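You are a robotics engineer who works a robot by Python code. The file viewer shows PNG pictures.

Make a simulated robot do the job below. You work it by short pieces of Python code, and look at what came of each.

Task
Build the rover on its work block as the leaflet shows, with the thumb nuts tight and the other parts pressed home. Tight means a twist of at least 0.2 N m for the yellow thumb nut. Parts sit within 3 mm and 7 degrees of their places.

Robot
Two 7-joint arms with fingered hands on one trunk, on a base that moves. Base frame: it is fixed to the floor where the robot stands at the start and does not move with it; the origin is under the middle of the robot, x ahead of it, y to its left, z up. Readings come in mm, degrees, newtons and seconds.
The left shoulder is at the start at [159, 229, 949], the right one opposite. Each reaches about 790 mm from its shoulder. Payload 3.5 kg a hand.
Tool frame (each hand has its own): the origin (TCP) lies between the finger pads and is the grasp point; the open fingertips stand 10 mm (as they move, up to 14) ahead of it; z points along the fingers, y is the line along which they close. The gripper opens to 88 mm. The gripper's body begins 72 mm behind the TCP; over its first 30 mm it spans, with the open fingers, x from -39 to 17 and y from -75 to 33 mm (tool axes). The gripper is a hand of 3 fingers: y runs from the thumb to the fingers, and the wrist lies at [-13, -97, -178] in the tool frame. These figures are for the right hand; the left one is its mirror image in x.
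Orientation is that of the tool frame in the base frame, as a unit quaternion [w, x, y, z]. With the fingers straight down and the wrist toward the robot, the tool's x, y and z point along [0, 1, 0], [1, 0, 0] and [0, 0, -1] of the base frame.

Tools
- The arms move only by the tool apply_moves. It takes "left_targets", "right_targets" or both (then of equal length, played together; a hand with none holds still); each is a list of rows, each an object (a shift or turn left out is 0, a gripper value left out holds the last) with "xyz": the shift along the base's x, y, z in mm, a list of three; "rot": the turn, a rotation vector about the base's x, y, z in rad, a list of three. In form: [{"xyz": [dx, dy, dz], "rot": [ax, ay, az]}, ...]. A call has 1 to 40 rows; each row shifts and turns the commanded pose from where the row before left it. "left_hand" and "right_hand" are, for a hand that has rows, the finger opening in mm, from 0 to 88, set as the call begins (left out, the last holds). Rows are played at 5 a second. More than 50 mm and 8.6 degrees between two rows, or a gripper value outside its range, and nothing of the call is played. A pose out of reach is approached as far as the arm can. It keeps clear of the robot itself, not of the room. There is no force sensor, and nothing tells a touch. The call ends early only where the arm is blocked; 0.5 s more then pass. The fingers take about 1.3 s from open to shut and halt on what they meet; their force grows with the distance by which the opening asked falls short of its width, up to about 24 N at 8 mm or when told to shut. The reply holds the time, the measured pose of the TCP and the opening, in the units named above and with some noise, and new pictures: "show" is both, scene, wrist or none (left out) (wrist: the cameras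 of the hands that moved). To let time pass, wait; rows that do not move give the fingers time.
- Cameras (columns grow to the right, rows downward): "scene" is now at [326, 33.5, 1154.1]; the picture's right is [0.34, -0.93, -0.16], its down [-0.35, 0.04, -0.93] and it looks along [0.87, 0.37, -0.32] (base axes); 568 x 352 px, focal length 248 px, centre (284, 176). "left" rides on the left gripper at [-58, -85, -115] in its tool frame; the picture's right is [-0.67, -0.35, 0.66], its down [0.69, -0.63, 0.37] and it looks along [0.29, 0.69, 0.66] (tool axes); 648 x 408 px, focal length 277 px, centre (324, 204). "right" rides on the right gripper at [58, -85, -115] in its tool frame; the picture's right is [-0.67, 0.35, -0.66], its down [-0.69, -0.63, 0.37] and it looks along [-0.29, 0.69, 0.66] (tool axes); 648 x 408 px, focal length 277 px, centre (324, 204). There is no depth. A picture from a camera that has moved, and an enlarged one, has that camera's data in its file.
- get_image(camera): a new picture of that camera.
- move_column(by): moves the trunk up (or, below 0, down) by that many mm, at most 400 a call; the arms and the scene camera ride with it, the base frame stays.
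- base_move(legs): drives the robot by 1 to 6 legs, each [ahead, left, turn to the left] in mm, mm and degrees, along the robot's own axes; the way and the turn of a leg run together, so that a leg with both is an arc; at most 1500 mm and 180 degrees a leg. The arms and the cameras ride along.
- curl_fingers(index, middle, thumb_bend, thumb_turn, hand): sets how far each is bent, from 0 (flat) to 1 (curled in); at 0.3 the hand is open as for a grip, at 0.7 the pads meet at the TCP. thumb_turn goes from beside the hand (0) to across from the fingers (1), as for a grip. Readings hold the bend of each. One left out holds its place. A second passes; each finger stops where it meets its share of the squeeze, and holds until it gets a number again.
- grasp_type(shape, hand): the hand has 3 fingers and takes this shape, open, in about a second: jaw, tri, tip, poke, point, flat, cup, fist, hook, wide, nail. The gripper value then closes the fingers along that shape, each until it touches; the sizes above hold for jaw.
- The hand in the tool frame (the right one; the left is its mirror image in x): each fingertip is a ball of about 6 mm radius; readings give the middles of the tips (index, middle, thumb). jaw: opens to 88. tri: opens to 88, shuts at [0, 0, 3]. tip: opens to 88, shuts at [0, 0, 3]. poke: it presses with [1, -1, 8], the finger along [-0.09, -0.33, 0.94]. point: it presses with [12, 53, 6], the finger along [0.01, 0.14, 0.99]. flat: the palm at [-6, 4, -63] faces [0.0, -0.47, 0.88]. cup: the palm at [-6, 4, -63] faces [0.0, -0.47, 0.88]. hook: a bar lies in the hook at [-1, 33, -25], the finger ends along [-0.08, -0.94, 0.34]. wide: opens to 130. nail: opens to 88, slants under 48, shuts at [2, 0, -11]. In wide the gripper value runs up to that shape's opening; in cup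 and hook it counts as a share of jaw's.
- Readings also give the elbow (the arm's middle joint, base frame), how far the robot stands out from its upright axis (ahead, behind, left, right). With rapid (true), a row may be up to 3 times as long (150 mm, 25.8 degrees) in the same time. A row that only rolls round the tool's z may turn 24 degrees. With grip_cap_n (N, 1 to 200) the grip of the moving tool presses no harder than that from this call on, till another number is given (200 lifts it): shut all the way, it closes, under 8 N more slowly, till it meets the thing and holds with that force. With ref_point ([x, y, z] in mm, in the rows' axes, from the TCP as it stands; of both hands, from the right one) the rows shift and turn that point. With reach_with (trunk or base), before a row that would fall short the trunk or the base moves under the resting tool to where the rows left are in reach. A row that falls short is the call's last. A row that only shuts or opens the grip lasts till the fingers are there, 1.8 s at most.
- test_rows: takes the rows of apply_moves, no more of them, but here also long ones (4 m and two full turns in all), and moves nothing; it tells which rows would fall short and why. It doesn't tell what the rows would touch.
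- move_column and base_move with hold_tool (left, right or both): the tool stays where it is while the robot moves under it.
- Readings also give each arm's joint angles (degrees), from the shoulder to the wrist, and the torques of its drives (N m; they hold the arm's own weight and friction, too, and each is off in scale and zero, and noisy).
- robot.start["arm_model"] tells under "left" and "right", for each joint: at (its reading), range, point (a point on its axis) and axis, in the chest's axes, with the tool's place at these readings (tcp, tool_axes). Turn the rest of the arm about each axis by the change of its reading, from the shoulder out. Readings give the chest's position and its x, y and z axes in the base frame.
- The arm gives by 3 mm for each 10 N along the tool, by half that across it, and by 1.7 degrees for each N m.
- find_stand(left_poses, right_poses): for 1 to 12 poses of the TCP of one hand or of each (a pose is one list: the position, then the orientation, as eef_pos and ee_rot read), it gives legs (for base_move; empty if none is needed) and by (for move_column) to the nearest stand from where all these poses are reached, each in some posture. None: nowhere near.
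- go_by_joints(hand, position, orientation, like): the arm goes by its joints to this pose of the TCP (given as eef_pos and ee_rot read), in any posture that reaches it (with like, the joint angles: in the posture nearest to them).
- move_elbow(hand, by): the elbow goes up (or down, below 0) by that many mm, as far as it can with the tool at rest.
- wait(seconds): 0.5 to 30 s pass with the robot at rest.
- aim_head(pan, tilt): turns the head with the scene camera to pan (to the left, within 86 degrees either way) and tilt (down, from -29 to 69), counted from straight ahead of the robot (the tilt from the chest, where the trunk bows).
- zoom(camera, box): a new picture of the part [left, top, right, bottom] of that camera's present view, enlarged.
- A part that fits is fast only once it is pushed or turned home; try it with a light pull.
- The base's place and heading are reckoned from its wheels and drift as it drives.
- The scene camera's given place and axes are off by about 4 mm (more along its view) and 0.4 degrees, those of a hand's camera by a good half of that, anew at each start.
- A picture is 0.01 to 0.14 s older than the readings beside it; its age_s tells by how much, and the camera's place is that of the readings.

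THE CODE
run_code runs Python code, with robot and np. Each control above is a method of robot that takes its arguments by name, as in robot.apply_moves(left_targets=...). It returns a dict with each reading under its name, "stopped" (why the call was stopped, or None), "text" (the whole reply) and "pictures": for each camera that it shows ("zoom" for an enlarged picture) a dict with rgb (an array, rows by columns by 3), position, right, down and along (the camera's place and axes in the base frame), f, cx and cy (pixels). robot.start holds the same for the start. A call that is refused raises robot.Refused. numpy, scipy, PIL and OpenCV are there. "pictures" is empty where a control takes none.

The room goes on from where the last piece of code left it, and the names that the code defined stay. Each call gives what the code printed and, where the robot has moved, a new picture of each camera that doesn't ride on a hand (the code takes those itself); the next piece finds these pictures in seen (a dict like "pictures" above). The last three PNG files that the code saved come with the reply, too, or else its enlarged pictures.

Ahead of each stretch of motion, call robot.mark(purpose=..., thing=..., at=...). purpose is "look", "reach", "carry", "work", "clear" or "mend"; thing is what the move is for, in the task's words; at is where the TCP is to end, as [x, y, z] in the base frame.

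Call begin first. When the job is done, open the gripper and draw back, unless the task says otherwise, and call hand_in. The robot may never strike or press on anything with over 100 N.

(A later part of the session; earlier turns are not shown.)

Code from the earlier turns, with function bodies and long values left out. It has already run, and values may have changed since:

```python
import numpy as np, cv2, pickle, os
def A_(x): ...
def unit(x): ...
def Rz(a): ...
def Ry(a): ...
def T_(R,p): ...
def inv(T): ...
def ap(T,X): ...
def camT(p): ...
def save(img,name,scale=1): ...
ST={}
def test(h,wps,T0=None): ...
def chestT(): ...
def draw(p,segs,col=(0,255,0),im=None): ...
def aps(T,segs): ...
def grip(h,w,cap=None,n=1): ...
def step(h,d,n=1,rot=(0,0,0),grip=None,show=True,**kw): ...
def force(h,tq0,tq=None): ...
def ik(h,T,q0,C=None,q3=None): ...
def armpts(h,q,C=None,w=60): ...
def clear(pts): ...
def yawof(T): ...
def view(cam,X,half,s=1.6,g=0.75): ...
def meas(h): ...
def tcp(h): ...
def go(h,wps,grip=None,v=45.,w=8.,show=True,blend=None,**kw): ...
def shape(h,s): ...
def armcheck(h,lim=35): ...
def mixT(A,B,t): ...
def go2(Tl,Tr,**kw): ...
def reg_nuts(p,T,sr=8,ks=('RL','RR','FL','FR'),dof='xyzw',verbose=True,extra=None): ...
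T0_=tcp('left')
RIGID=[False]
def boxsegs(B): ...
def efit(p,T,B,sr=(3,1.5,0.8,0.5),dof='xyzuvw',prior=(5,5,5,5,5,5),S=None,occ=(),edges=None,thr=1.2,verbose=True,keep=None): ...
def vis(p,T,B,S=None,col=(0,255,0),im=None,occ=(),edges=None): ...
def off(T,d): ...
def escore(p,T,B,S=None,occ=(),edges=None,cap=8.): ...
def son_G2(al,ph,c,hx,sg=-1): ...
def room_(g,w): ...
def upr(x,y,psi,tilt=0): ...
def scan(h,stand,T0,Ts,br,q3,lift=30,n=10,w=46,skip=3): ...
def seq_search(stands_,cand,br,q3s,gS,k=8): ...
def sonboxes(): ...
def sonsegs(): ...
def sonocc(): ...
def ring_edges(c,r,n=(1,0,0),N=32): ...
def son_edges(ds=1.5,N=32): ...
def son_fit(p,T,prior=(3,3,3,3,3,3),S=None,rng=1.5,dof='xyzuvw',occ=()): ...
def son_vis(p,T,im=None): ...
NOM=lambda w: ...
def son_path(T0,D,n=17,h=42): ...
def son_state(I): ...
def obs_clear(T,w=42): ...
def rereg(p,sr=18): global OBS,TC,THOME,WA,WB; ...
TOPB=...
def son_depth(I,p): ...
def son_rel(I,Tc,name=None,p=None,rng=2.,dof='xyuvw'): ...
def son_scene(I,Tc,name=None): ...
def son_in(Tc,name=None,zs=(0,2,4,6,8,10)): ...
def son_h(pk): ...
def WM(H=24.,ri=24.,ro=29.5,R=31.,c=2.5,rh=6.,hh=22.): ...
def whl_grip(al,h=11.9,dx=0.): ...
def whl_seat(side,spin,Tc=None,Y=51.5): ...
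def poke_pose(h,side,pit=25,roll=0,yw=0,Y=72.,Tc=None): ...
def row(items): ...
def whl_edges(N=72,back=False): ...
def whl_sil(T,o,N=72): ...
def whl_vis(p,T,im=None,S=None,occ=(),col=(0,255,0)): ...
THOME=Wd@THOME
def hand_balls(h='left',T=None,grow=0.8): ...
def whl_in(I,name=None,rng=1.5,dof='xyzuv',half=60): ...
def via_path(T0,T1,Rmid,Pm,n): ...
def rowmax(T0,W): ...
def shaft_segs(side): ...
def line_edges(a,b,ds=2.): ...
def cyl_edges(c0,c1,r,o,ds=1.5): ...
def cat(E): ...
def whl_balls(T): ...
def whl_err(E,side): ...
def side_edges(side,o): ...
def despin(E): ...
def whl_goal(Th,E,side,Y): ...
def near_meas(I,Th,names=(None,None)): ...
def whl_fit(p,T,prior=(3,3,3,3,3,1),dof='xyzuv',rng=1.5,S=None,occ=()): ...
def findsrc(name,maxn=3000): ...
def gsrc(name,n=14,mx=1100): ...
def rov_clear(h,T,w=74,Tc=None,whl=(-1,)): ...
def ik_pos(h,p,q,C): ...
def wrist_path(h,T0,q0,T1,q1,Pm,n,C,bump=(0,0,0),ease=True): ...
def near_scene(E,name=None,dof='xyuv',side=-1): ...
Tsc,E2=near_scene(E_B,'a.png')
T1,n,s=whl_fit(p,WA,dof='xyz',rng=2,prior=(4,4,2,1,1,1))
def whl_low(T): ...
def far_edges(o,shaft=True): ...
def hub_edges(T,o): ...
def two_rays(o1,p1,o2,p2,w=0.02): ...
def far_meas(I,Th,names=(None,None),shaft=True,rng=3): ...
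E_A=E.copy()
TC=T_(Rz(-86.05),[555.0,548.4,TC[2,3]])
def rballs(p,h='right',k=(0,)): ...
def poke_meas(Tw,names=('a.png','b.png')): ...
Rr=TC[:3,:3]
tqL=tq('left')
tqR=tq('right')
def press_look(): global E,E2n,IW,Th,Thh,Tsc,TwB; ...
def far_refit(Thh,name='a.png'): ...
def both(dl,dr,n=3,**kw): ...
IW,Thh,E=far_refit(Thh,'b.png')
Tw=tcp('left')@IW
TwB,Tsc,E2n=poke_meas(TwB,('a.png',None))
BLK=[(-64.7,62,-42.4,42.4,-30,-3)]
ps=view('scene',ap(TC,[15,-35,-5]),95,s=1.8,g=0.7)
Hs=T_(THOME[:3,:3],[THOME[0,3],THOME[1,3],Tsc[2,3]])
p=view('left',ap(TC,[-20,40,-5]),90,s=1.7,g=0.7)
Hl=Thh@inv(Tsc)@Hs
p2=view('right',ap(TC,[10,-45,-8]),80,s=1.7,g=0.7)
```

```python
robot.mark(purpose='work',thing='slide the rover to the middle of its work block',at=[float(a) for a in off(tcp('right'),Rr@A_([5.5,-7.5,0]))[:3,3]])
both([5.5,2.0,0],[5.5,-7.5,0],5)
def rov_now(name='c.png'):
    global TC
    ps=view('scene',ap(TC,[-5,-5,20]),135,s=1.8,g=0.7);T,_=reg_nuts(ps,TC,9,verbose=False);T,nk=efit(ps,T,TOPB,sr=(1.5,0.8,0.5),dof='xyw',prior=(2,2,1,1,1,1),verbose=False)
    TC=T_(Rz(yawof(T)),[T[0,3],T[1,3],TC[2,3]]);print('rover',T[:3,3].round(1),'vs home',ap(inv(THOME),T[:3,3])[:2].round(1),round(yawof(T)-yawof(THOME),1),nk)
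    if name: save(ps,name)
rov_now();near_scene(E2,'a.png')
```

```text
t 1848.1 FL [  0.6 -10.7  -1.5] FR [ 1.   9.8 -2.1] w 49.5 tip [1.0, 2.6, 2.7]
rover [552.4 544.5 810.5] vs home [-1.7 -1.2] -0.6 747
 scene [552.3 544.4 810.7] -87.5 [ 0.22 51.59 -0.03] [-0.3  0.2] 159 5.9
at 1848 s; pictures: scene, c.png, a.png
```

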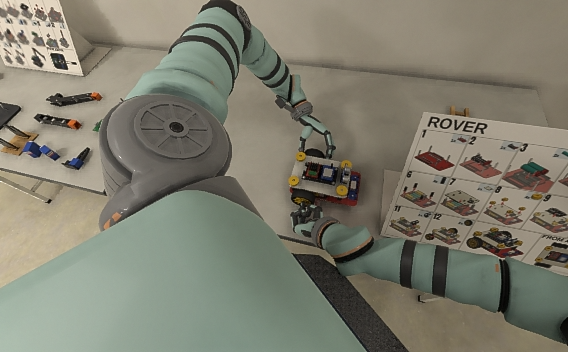

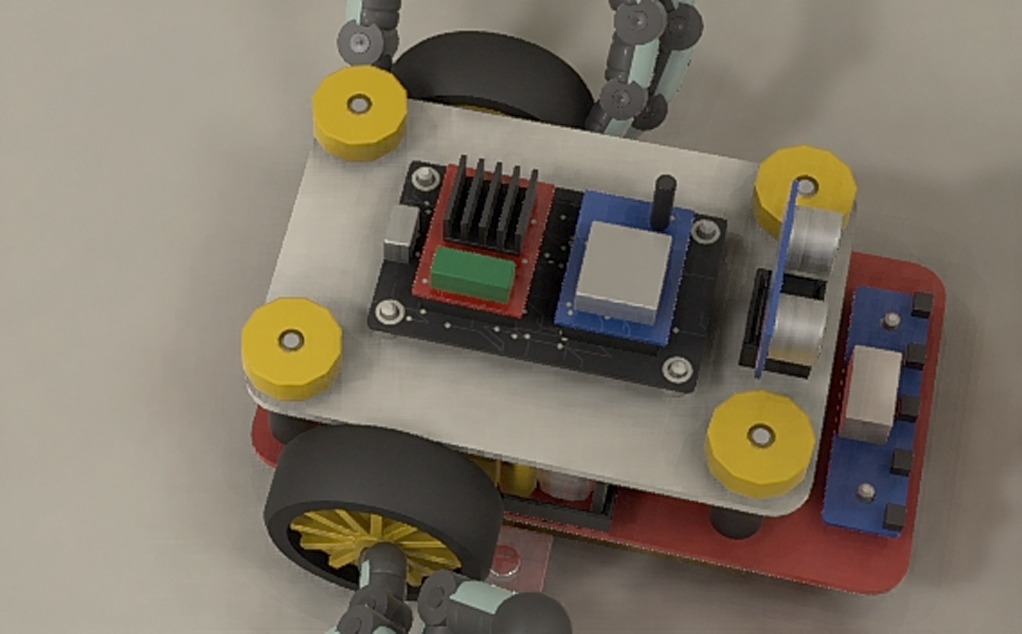

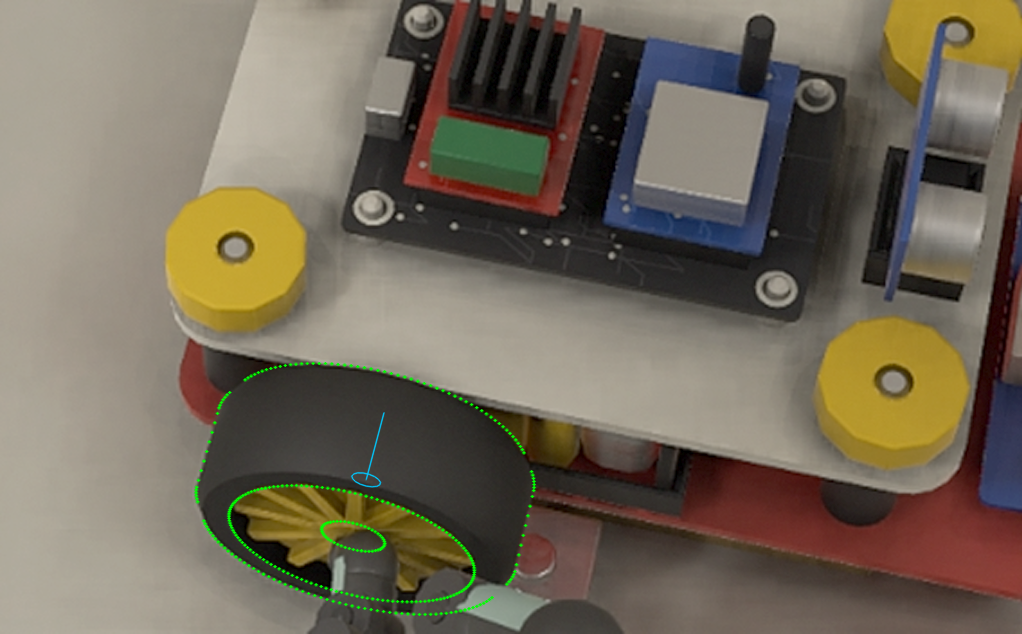

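```python
Tl,Tr=tcp('left'),tcp('right')
robot.mark(purpose='clear',thing='near wheel',at=[float(a) for a in off(Tr,Rr@A_([0,-25,0]))[:3,3]])
DL=[[0.4,1.7,0],[0.8,3.3,0],[0.8,3.6,0],[0.8,3.6,0],[0.8,3.6,0]];DR_=[[0.4,-2.2,0],[0.8,-4.5,0],[0.8,-10,0],[0.8,-19,0.5],[0.8,-25,1]]
r=go2([off(Tl,Rr@A_(d)) for d in DL],[off(Tr,Rr@A_(d)) for d in DR_],left_hand=0,grip_cap_n=14)
print('t',r['t'],'FL',(Rr.T@force('left',tqL)).round(1),'FR',(Rr.T@force('right',tqR)).round(1),'w',r['left_gripper_width'])
rov_now();Tsc,E2n=near_scene(E2,'a.png')
IW,Thh,E=far_refit(off(TC,[3.5,1.3,-1]),'b.png')
```

```text
t 1849.5 FL [ 1.  -2.9 -2.8] FR [ 0.3 -0.9  0.7] w 51.4
rover [552.  543.5 810.5] vs home [-0.7 -1.7] -0.1 747
 scene [552.  543.5 810.7] -87.0 [ 0.43 51.7  -0.03] [-0.4  0.4] 178 7.0
rover [554.6 544.1 807.9] [ 0.1 -0.6 -0. ] -86.6 wheel [ 1.71 50.93 -2.05] [ 0.  -0.8] 117 6.6 tips [[32.8, -5.6, 7.1], [34.3, 6.3, 15.5], [-33.2, -0.6, 11.2]]
at 1849 s; pictures: scene, c.png, a.png, b.png
```

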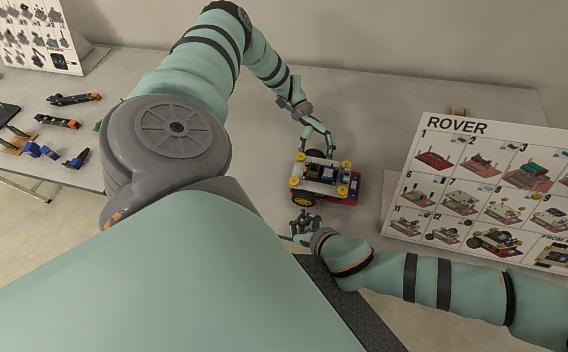

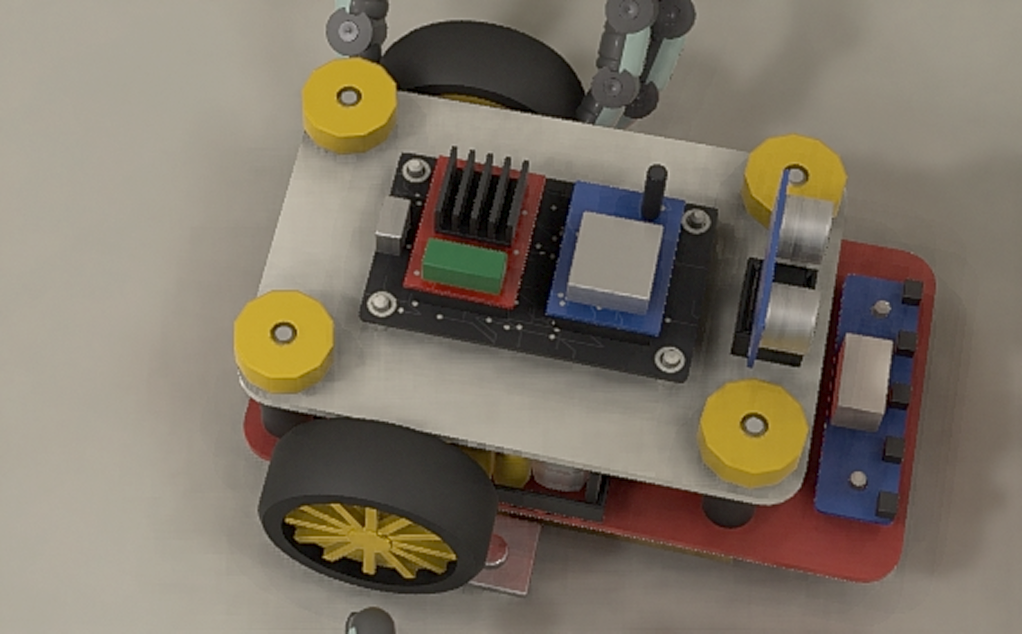

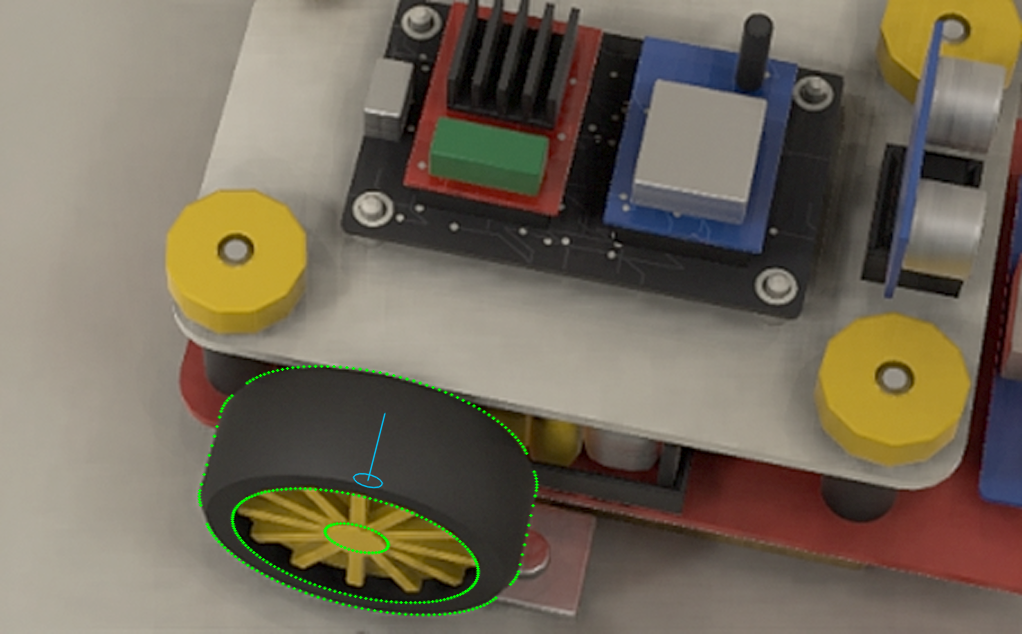

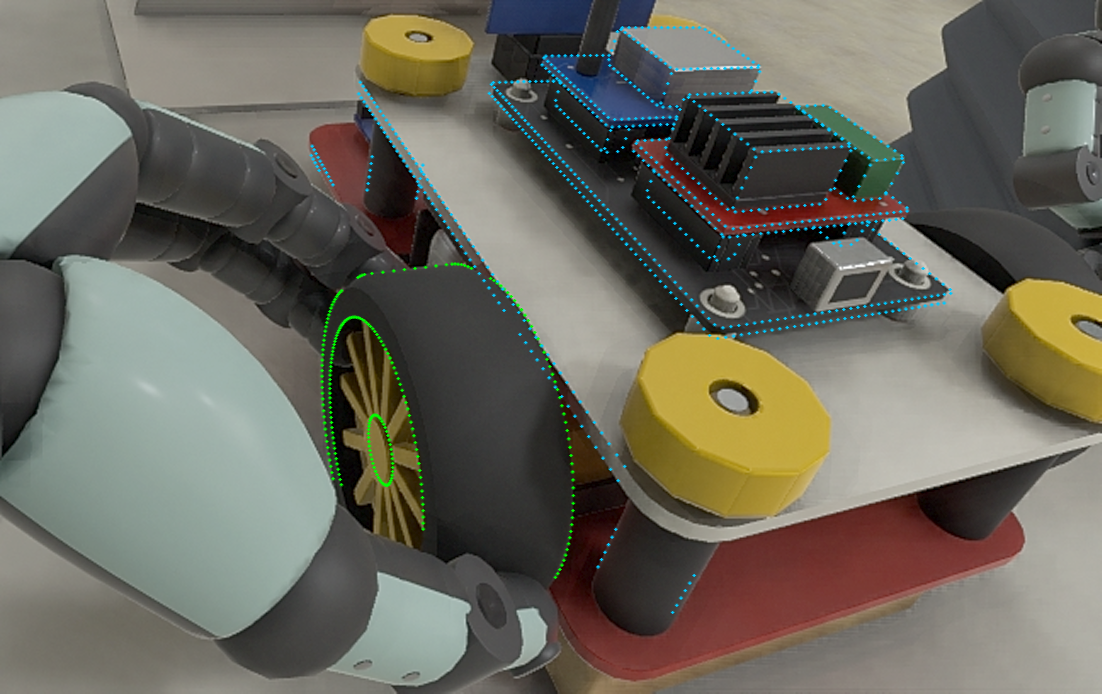

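```python
robot.mark(purpose='work',thing='light pull on the far wheel',at=[float(a) for a in off(tcp('left'),Rr@A_([0,4.2,0.6]))[:3,3]])
step('left',Rr@A_([0,4.2,0.6]),3,show=False);print('t',ST['t'],'FL',(Rr.T@force('left',tqL)).round(1))
rov_now();Tsc,E2n=near_scene(E2,None)
IW,Thh,E=far_refit(off(TC,[3,1,-2]),'b.png')
```

```text
t 1850.3 FL [ 0.5  2.1 -0.7]
rover [552.3 543.4 810.6] vs home [-0.6 -1.4] -0.2 725
 scene [552.2 543.3 810.9] -87.1 [ 0.47 51.77 -0.03] [-0.4  0.3] 176 7.0
rover [556.9 545.  808.3] [ 0.1 -0.7 -0. ] -86.9 wheel [ 1.96 51.57 -1.91] [ 0.4 -0.8] 122 6.6 tips [[32.6, -5.9, 8.2], [34.2, 6.3, 16.9], [-31.8, 0.0, 11.7]]
at 1850 s; pictures: scene, c.png, b.png
```

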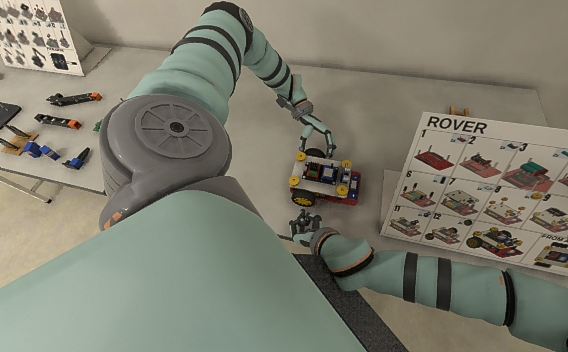

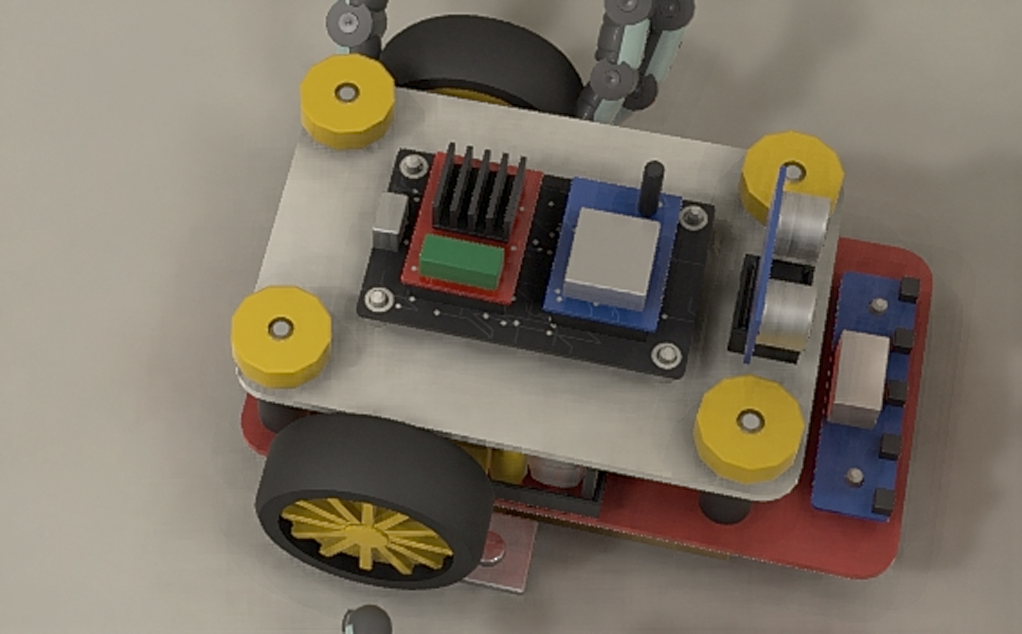

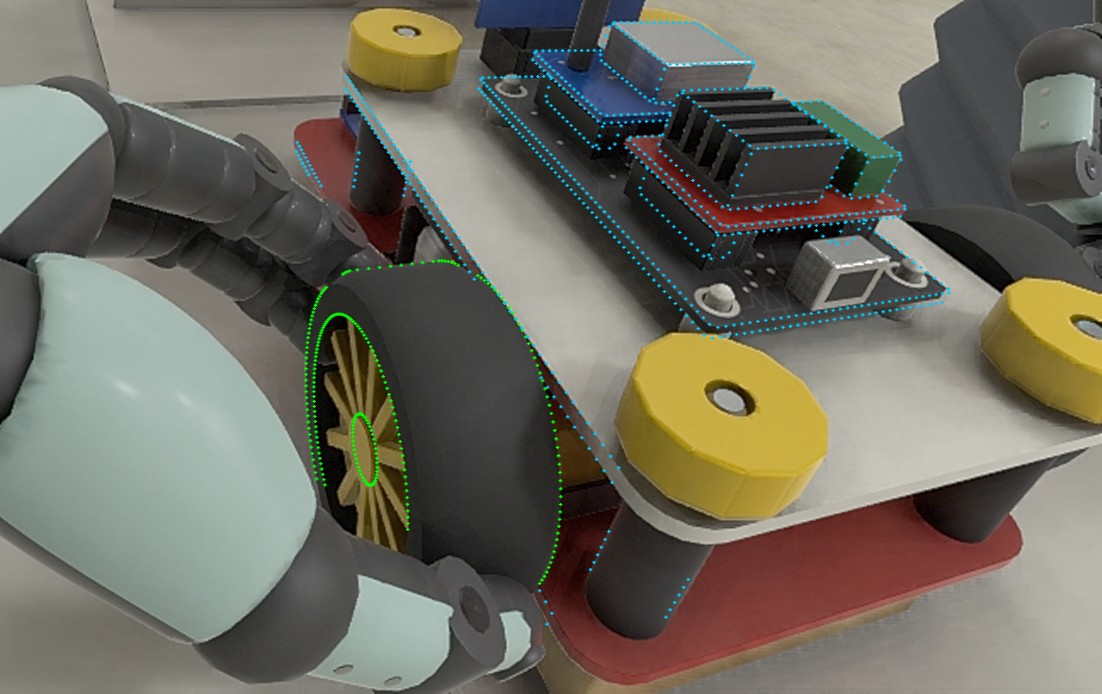

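```python
step('left',Rr@A_([0,2.2,0.2]),2,show=False);print('t',ST['t'],'FL',(Rr.T@force('left',tqL)).round(1))
rov_now();Tsc,E2n=near_scene(E2,None)
IW,Thh,E=far_refit(off(TC,[4,1,-2]),'b.png')
```

```text
t 1851.0 FL [-0.2  2.2 -0.7]
rover [554.3 543.7 810.6] vs home [-0.8  0.7] -1.0 734
 scene [554.4 543.6 810.7] -87.9 [ 0.39 51.69 -0.03] [-0.4  0.4] 180 7.1
rover [558.4 545.6 808.2] [ 0.1 -0.6 -0. ] -87.6 wheel [ 1.62 51.88 -1.68] [-0.  -0.7] 118 6.6 tips [[32.8, -6.1, 8.3], [34.3, 6.2, 17.1], [-31.6, -0.1, 11.5]]
at 1851 s; pictures: scene, c.png, b.png
```

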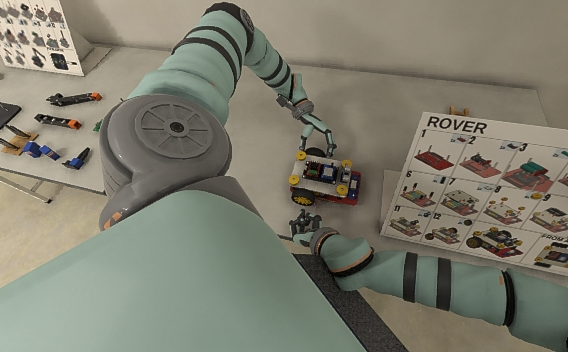

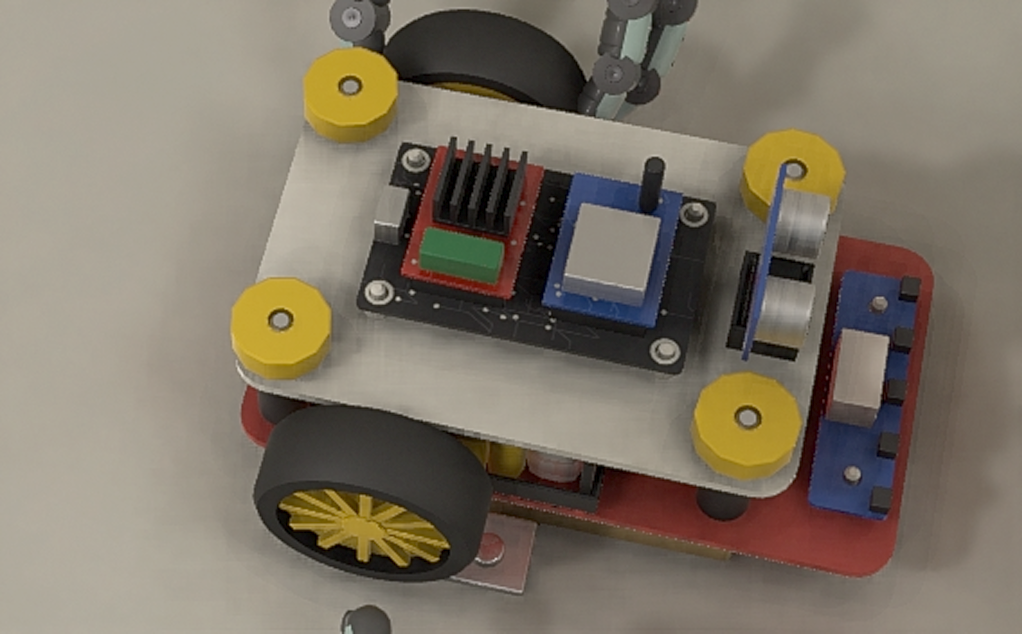

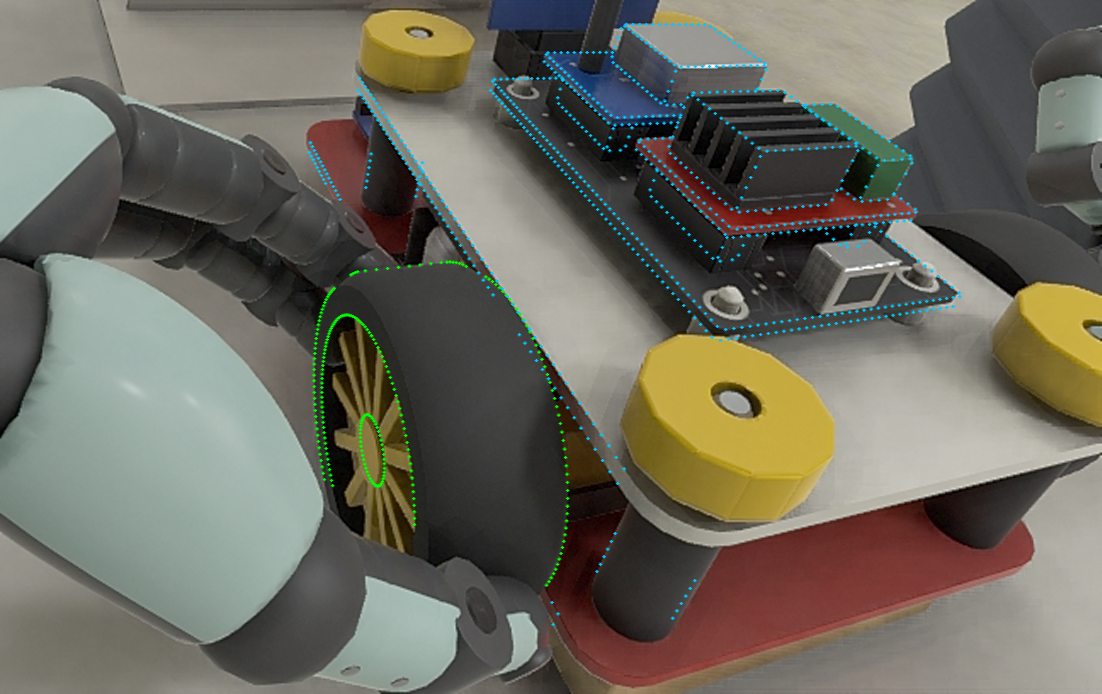

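```python
Tl=tcp('left');Tb=off(Tl,Rr@A_([0,40,28]))
robot.mark(purpose='clear',thing='far wheel',at=[float(a) for a in Tb[:3,3]])
grip('left',72,200)
go('left',[off(Tl,Rr@A_([0,18,6])),Tb],v=18)
rov_now();Tsc,E2n=near_scene(E2,None)
p=view('left',ap(TC,[-10,35,20]),110,s=1.7,g=0.7);Thh=off(TC,[4,1.5,-2]);o=ap(inv(Thh),camT(p)[:3,3]);E_=far_edges(o,False);S=np.vstack([hand_balls(grow=1),whl_balls(Thh@T_(E_A[:3,:3],[-29.2,51.5,11]))])
R_=[efit(p,off(Thh,[dx,dy,dz]),TOPB,sr=(1.6,1.,0.6),S=S,dof='xyzuvw',prior=(3,3,3,1,1,1),edges=E_,verbose=False)[0] for dx in (-3,0,3) for dy in (-2,0,2) for dz in (-2,0,2)];Thh=max(R_,key=lambda T:escore(p,T,TOPB,S,edges=E_))
Tw,n,s=whl_fit(p,Thh@T_(E_A[:3,:3],[-28,51,10]),rng=2.5,prior=(2,2,2,2,2,1));E=inv(Thh)@Tw;print('far wheel',*whl_err(E,1),n,s)
oo=ap(inv(Thh),camT(p)[:3,3]);d=unit(E[:3,3]-oo);print('on the shaft line',(E[:3,3]+d*((11-E[2,3])*d[2]+(-29.2-E[0,3])*d[0])/(d[0]**2+d[2]**2)).round(2))
save(vis(p,Thh,TOPB,S,(0,200,255),whl_vis(p,Tw),edges=E_),'a.png');save(p,'b.png')
```

```text
width 72.3 tips [[-5.7, 42.2, 3.8], [8.8, 42.3, 4.1], [2.0, -43.5, 2.1]] pos [622.1, 574.4, 823.1] None
left at [662.4 575.9 849.7] e [1.  1.3 0.8] [0.1 0.  0.1] w 72.1 q [  69.   65. -123.   54.  -19.  101.   68.] elb [ 607.  726. 1152.] t 1853.5
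rover [554.5 543.7 810.5] vs home [-0.8  0.8] -1.0 769
 scene [554.4 543.7 810.6] -87.9 [ 0.5  51.81 -0.04] [-0.4  0.3] 178 7.2
far wheel [ 1.26 51.62 -1.86] [ 0.  -0.5] 159 6.7
on the shaft line [-29.18  53.07  11.01]
at 1853 s; pictures: scene, c.png, a.png, b.png
```

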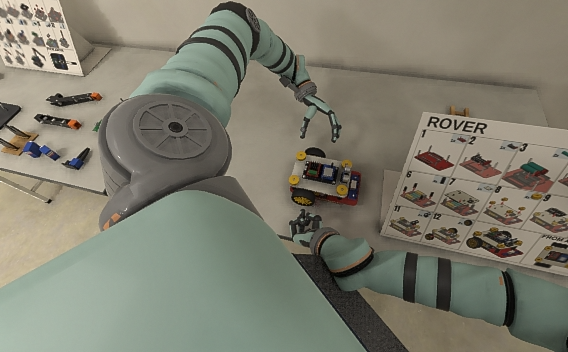

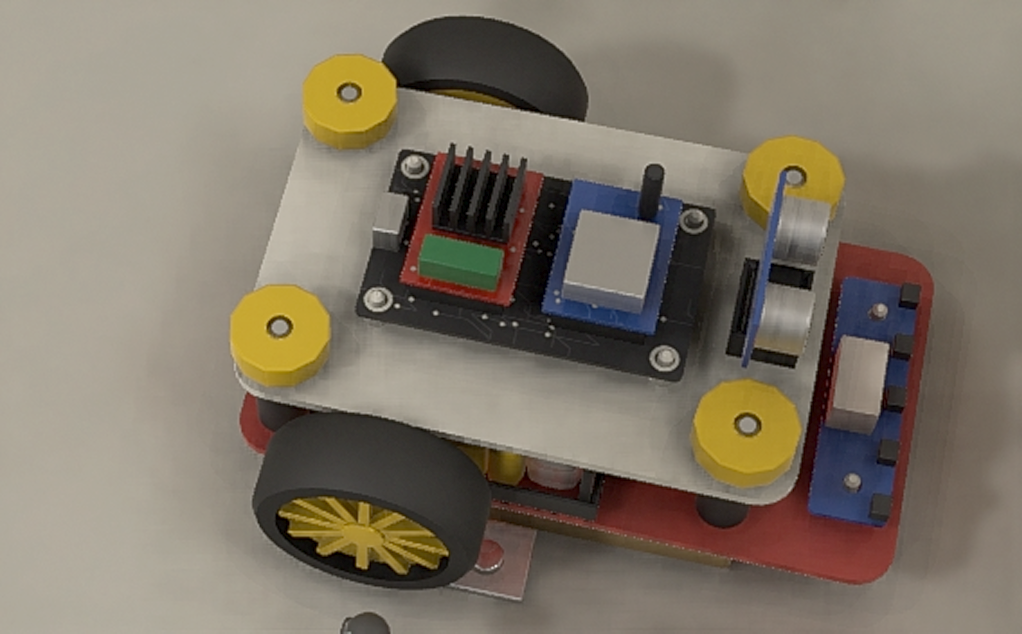

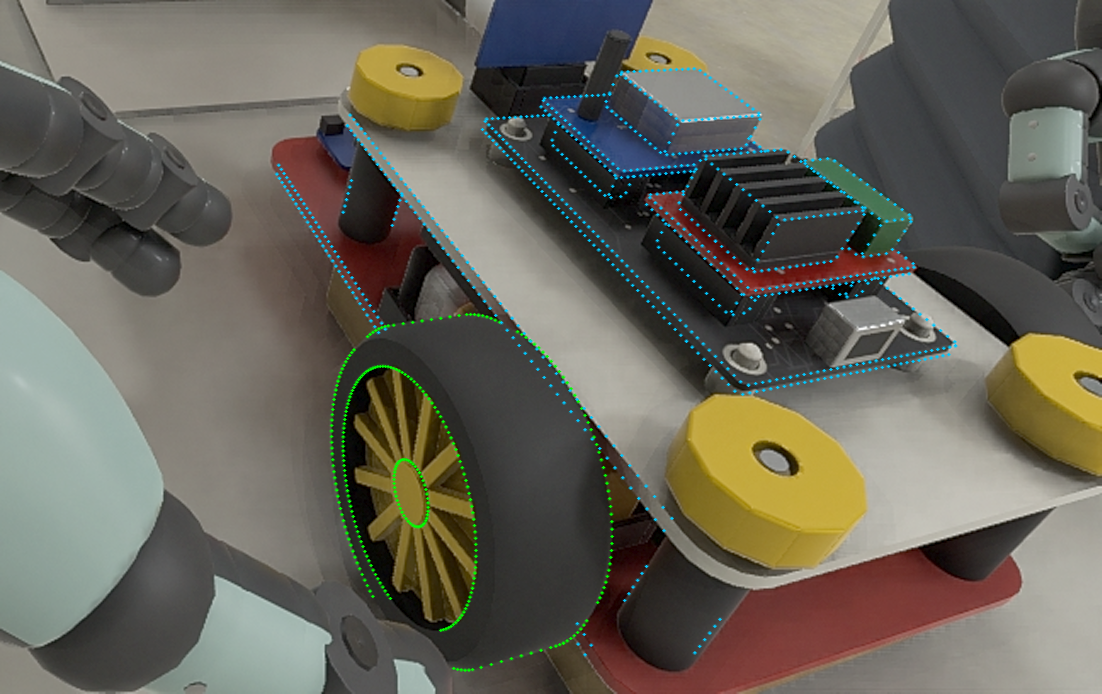

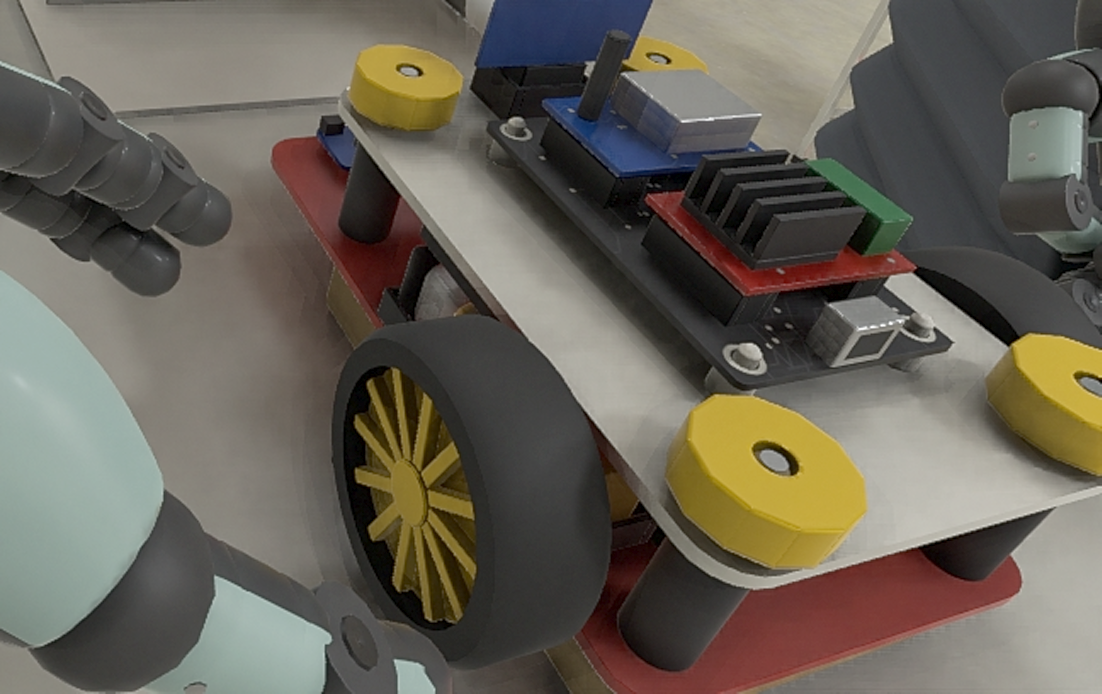

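```python
r=robot.zoom(camera='scene',box=[380,100,568,290]);from PIL import Image
Image.fromarray(r['pictures']['zoom']['rgb']).resize((1100,int(1100*r['pictures']['zoom']['rgb'].shape[0]/r['pictures']['zoom']['rgb'].shape[1])),Image.LANCZOS).save('a.png')
Tl,Tr=tcp('left'),tcp('right');C0=chestT();ql=A_(ST['left_joint angles']);qr=A_(ST['right_joint angles'])
Tl1=T_(Ry(-20)@Tl[:3,:3],[705,640,985]);Tr1=T_(Ry(12)@Tr[:3,:3],[415,520,965])
for h,T,q in (('left',Tl1,ql),('right',Tr1,qr)):
    q1,e=ik(h,T,q,C0,q[2]);print(h,q1.round(0),round(e,1),A_(clear(armpts(h,q1,C0,88)[0])).round(0),int(rov_clear(h,T,88,whl=(-1,1))));test(h,[mixT(tcp(h),T,0.5),T])
```

```text
left [  91.   91. -123.   72.  -34.   93.   74.] 0.0 [224. 175. 222.] 150
every row is in reach
left fingertips at the last pose, as now bent (base frame): [[700.0, 598.0, 989.0], [712.0, 598.0, 981.0], [701.0, 682.0, 982.0]]
right [ 116.   13. -107.  124.   19.  -27.    1.] 0.2 [152. 596. 221.] 121
every row is in reach
right fingertips at the last pose, as now bent (base frame): [[416.0, 518.0, 965.0], [386.0, 507.0, 993.0], [388.0, 500.0, 981.0]]
at 1853 s; pictures: scene, a.png
```

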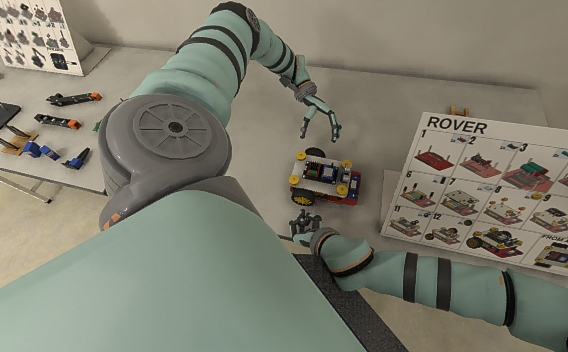

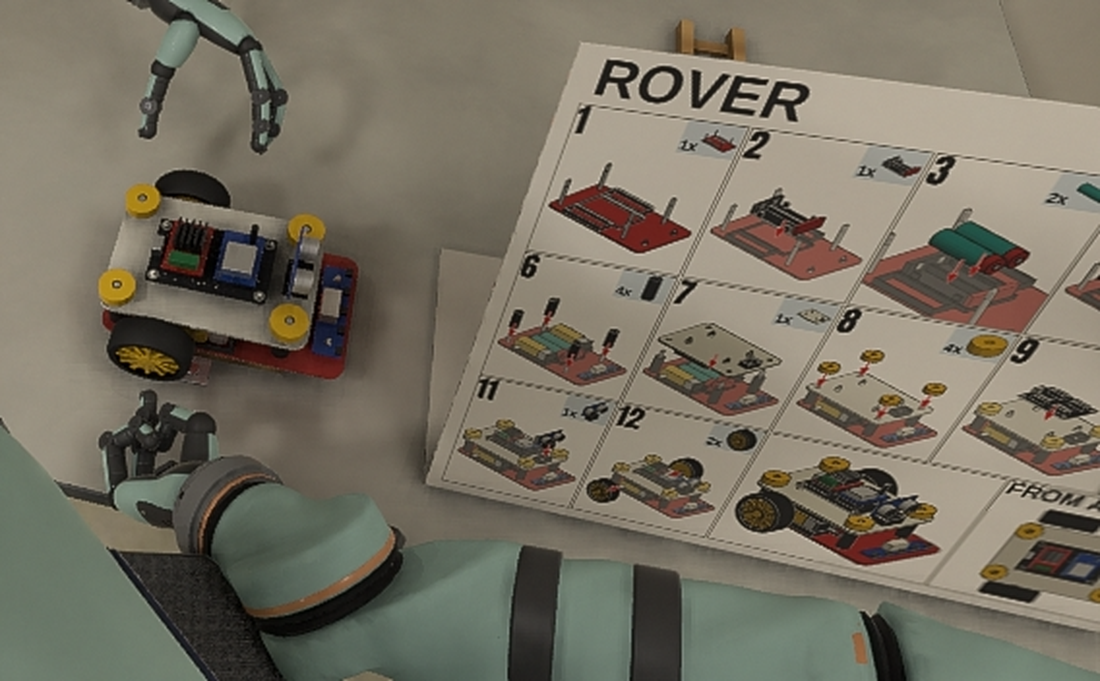

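```python
robot.mark(purpose='clear',thing='finished rover',at=[float(a) for a in Tl1[:3,3]])
S=np.cumsum([0.5,0.9,1,1,1,1,0.8,0.4]);S/=S[-1]
WL=[mixT(Tl,Tl1,s) for s in S];WR=[off(mixT(Tr,Tr1,s),[-14*np.sin(np.pi*s),0,0]) for s in S]
print([int(rov_clear('right',T,0,whl=(-1,1))) for T in WR],[int(rov_clear('left',T,80,whl=(-1,1))) for T in WL])
r=go2(WL,WR,left_hand=80);print(r['left_eef_pos'],r['right_eef_pos'],r['stopped']);armcheck('left',25);armcheck('right',25)
shape('right','jaw');print(ST['right_gripper_width'],ST['left_gripper_width'],ST['t'])
rov_now(None);Tsc,E2n=near_scene(E2,None)
ps=view('scene',ap(TC,[5,0,20]),135,s=1.8,g=0.75);save(ps,'a.png')
p=view('left',ap(TC,[10,0,25]),125,s=1.7,g=0.7);save(p,'b.png')
p=view('right',ap(TC,[10,0,25]),125,s=1.7,g=0.7);save(p,'c.png')
```

```text
[23, 34, 51, 69, 85, 102, 116, 123] [35, 46, 64, 83, 104, 125, 142, 150]
[703.9, 640.8, 986.2] [413.4, 518.5, 967.6] None
 sw 42 clear [235. 179. 226.]
 sw 19 clear [165. 609. 218.]
jaw [[4.0, 47.2, 2.9], [-8.5, 46.0, 3.7], [-0.2, -47.0, 1.9]]
81.7 81.1 1856.4
rover [554.6 543.8 810.3] vs home [-0.9  0.9] -1.0 746
 scene [554.5 543.6 810.5] -87.9 [ 0.37 51.72 -0.03] [-0.4  0.4] 178 7.1
at 1856 s; pictures: scene, a.png, b.png, c.png
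```

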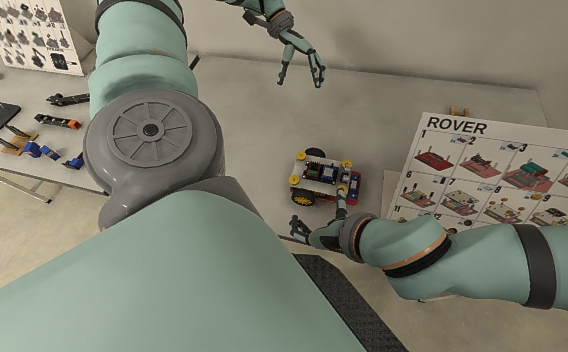

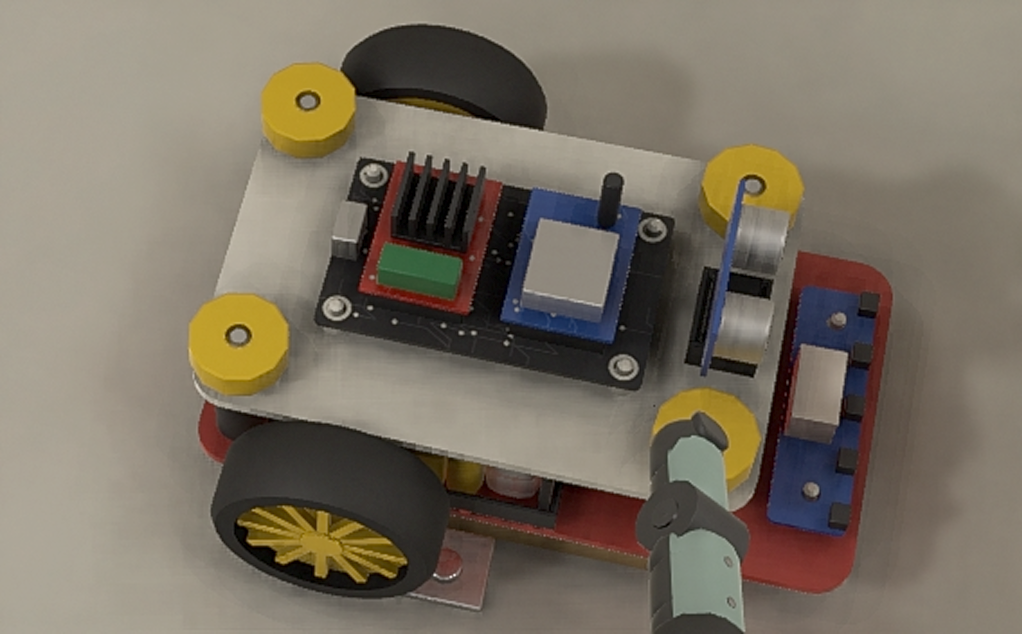

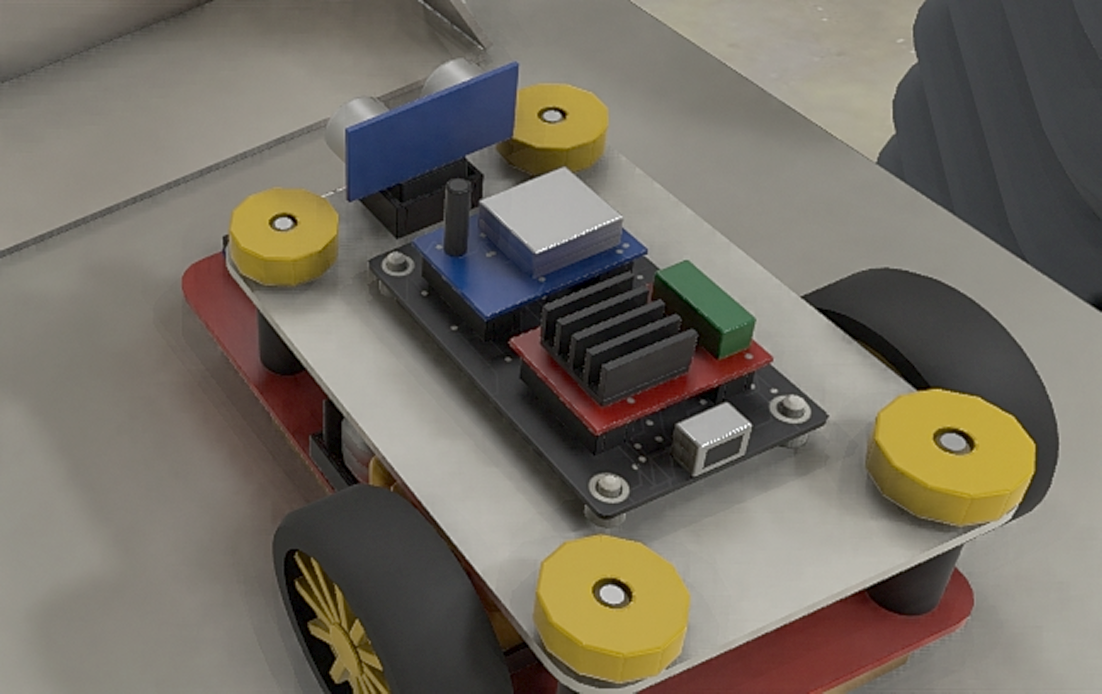

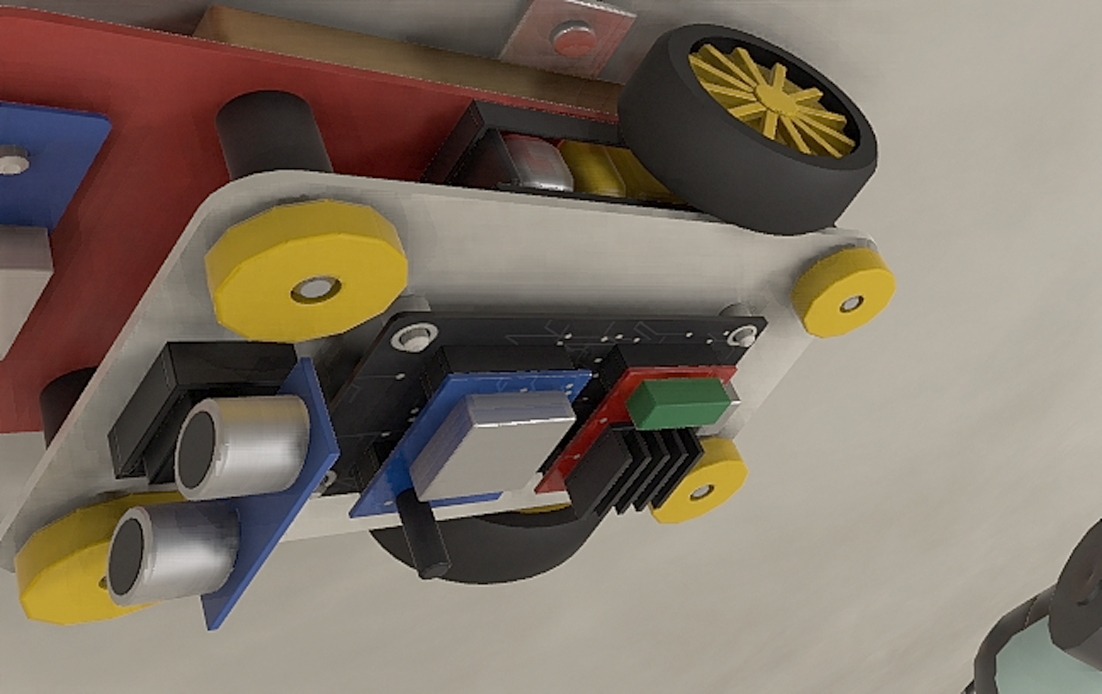

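```python
p=robot.get_image(camera='left')['pictures']['left']
def up(rgb,k=1.7): return Image.fromarray(rgb).resize((int(rgb.shape[1]*k),int(rgb.shape[0]*k)),Image.LANCZOS)
up(p['rgb']).save('a.png');up(robot.start['pictures']['scene']['rgb'],1.9).save('b.png')
p=robot.get_image(camera='right')['pictures']['right'];up(p['rgb']).save('c.png')
ps=view('scene',ap(TC,[-29,60,25]),60,s=1.8,g=0.7);o=camT(ps)[:3,3]
Sd=A_([np.r_[ap(Tsc,[x,y,33]),4.5] for x in np.arange(-64,10,4.) for y in np.arange(10,47,4.)]+[np.r_[ap(Tsc,[-58.75,36.85,42]),15]])
T0_=Tsc@despin(T_(E_A[:3,:3],[-29.2,52.5,11]));T1,n=efit(ps,T0_,[],sr=(2.,1.2,0.7,0.5),S=Sd,dof='xz',prior=(3,3,3,1,1,1),edges=hub_edges(T0_,o),verbose=False);print('far wheel by the head camera',*whl_err(inv(Tsc)@T1,1),n)
```

```text
Traceback (most recent call last):
  File "code770", line 5, in <module>
    ps=view('scene',ap(TC,[-29,60,25]),60,s=1.8,g=0.7);o=camT(ps)[:3,3]
TypeError: up() takes from 1 to 2 positional arguments but 3 were given
at 1856 s; pictures: a.png, b.png, c.png
```

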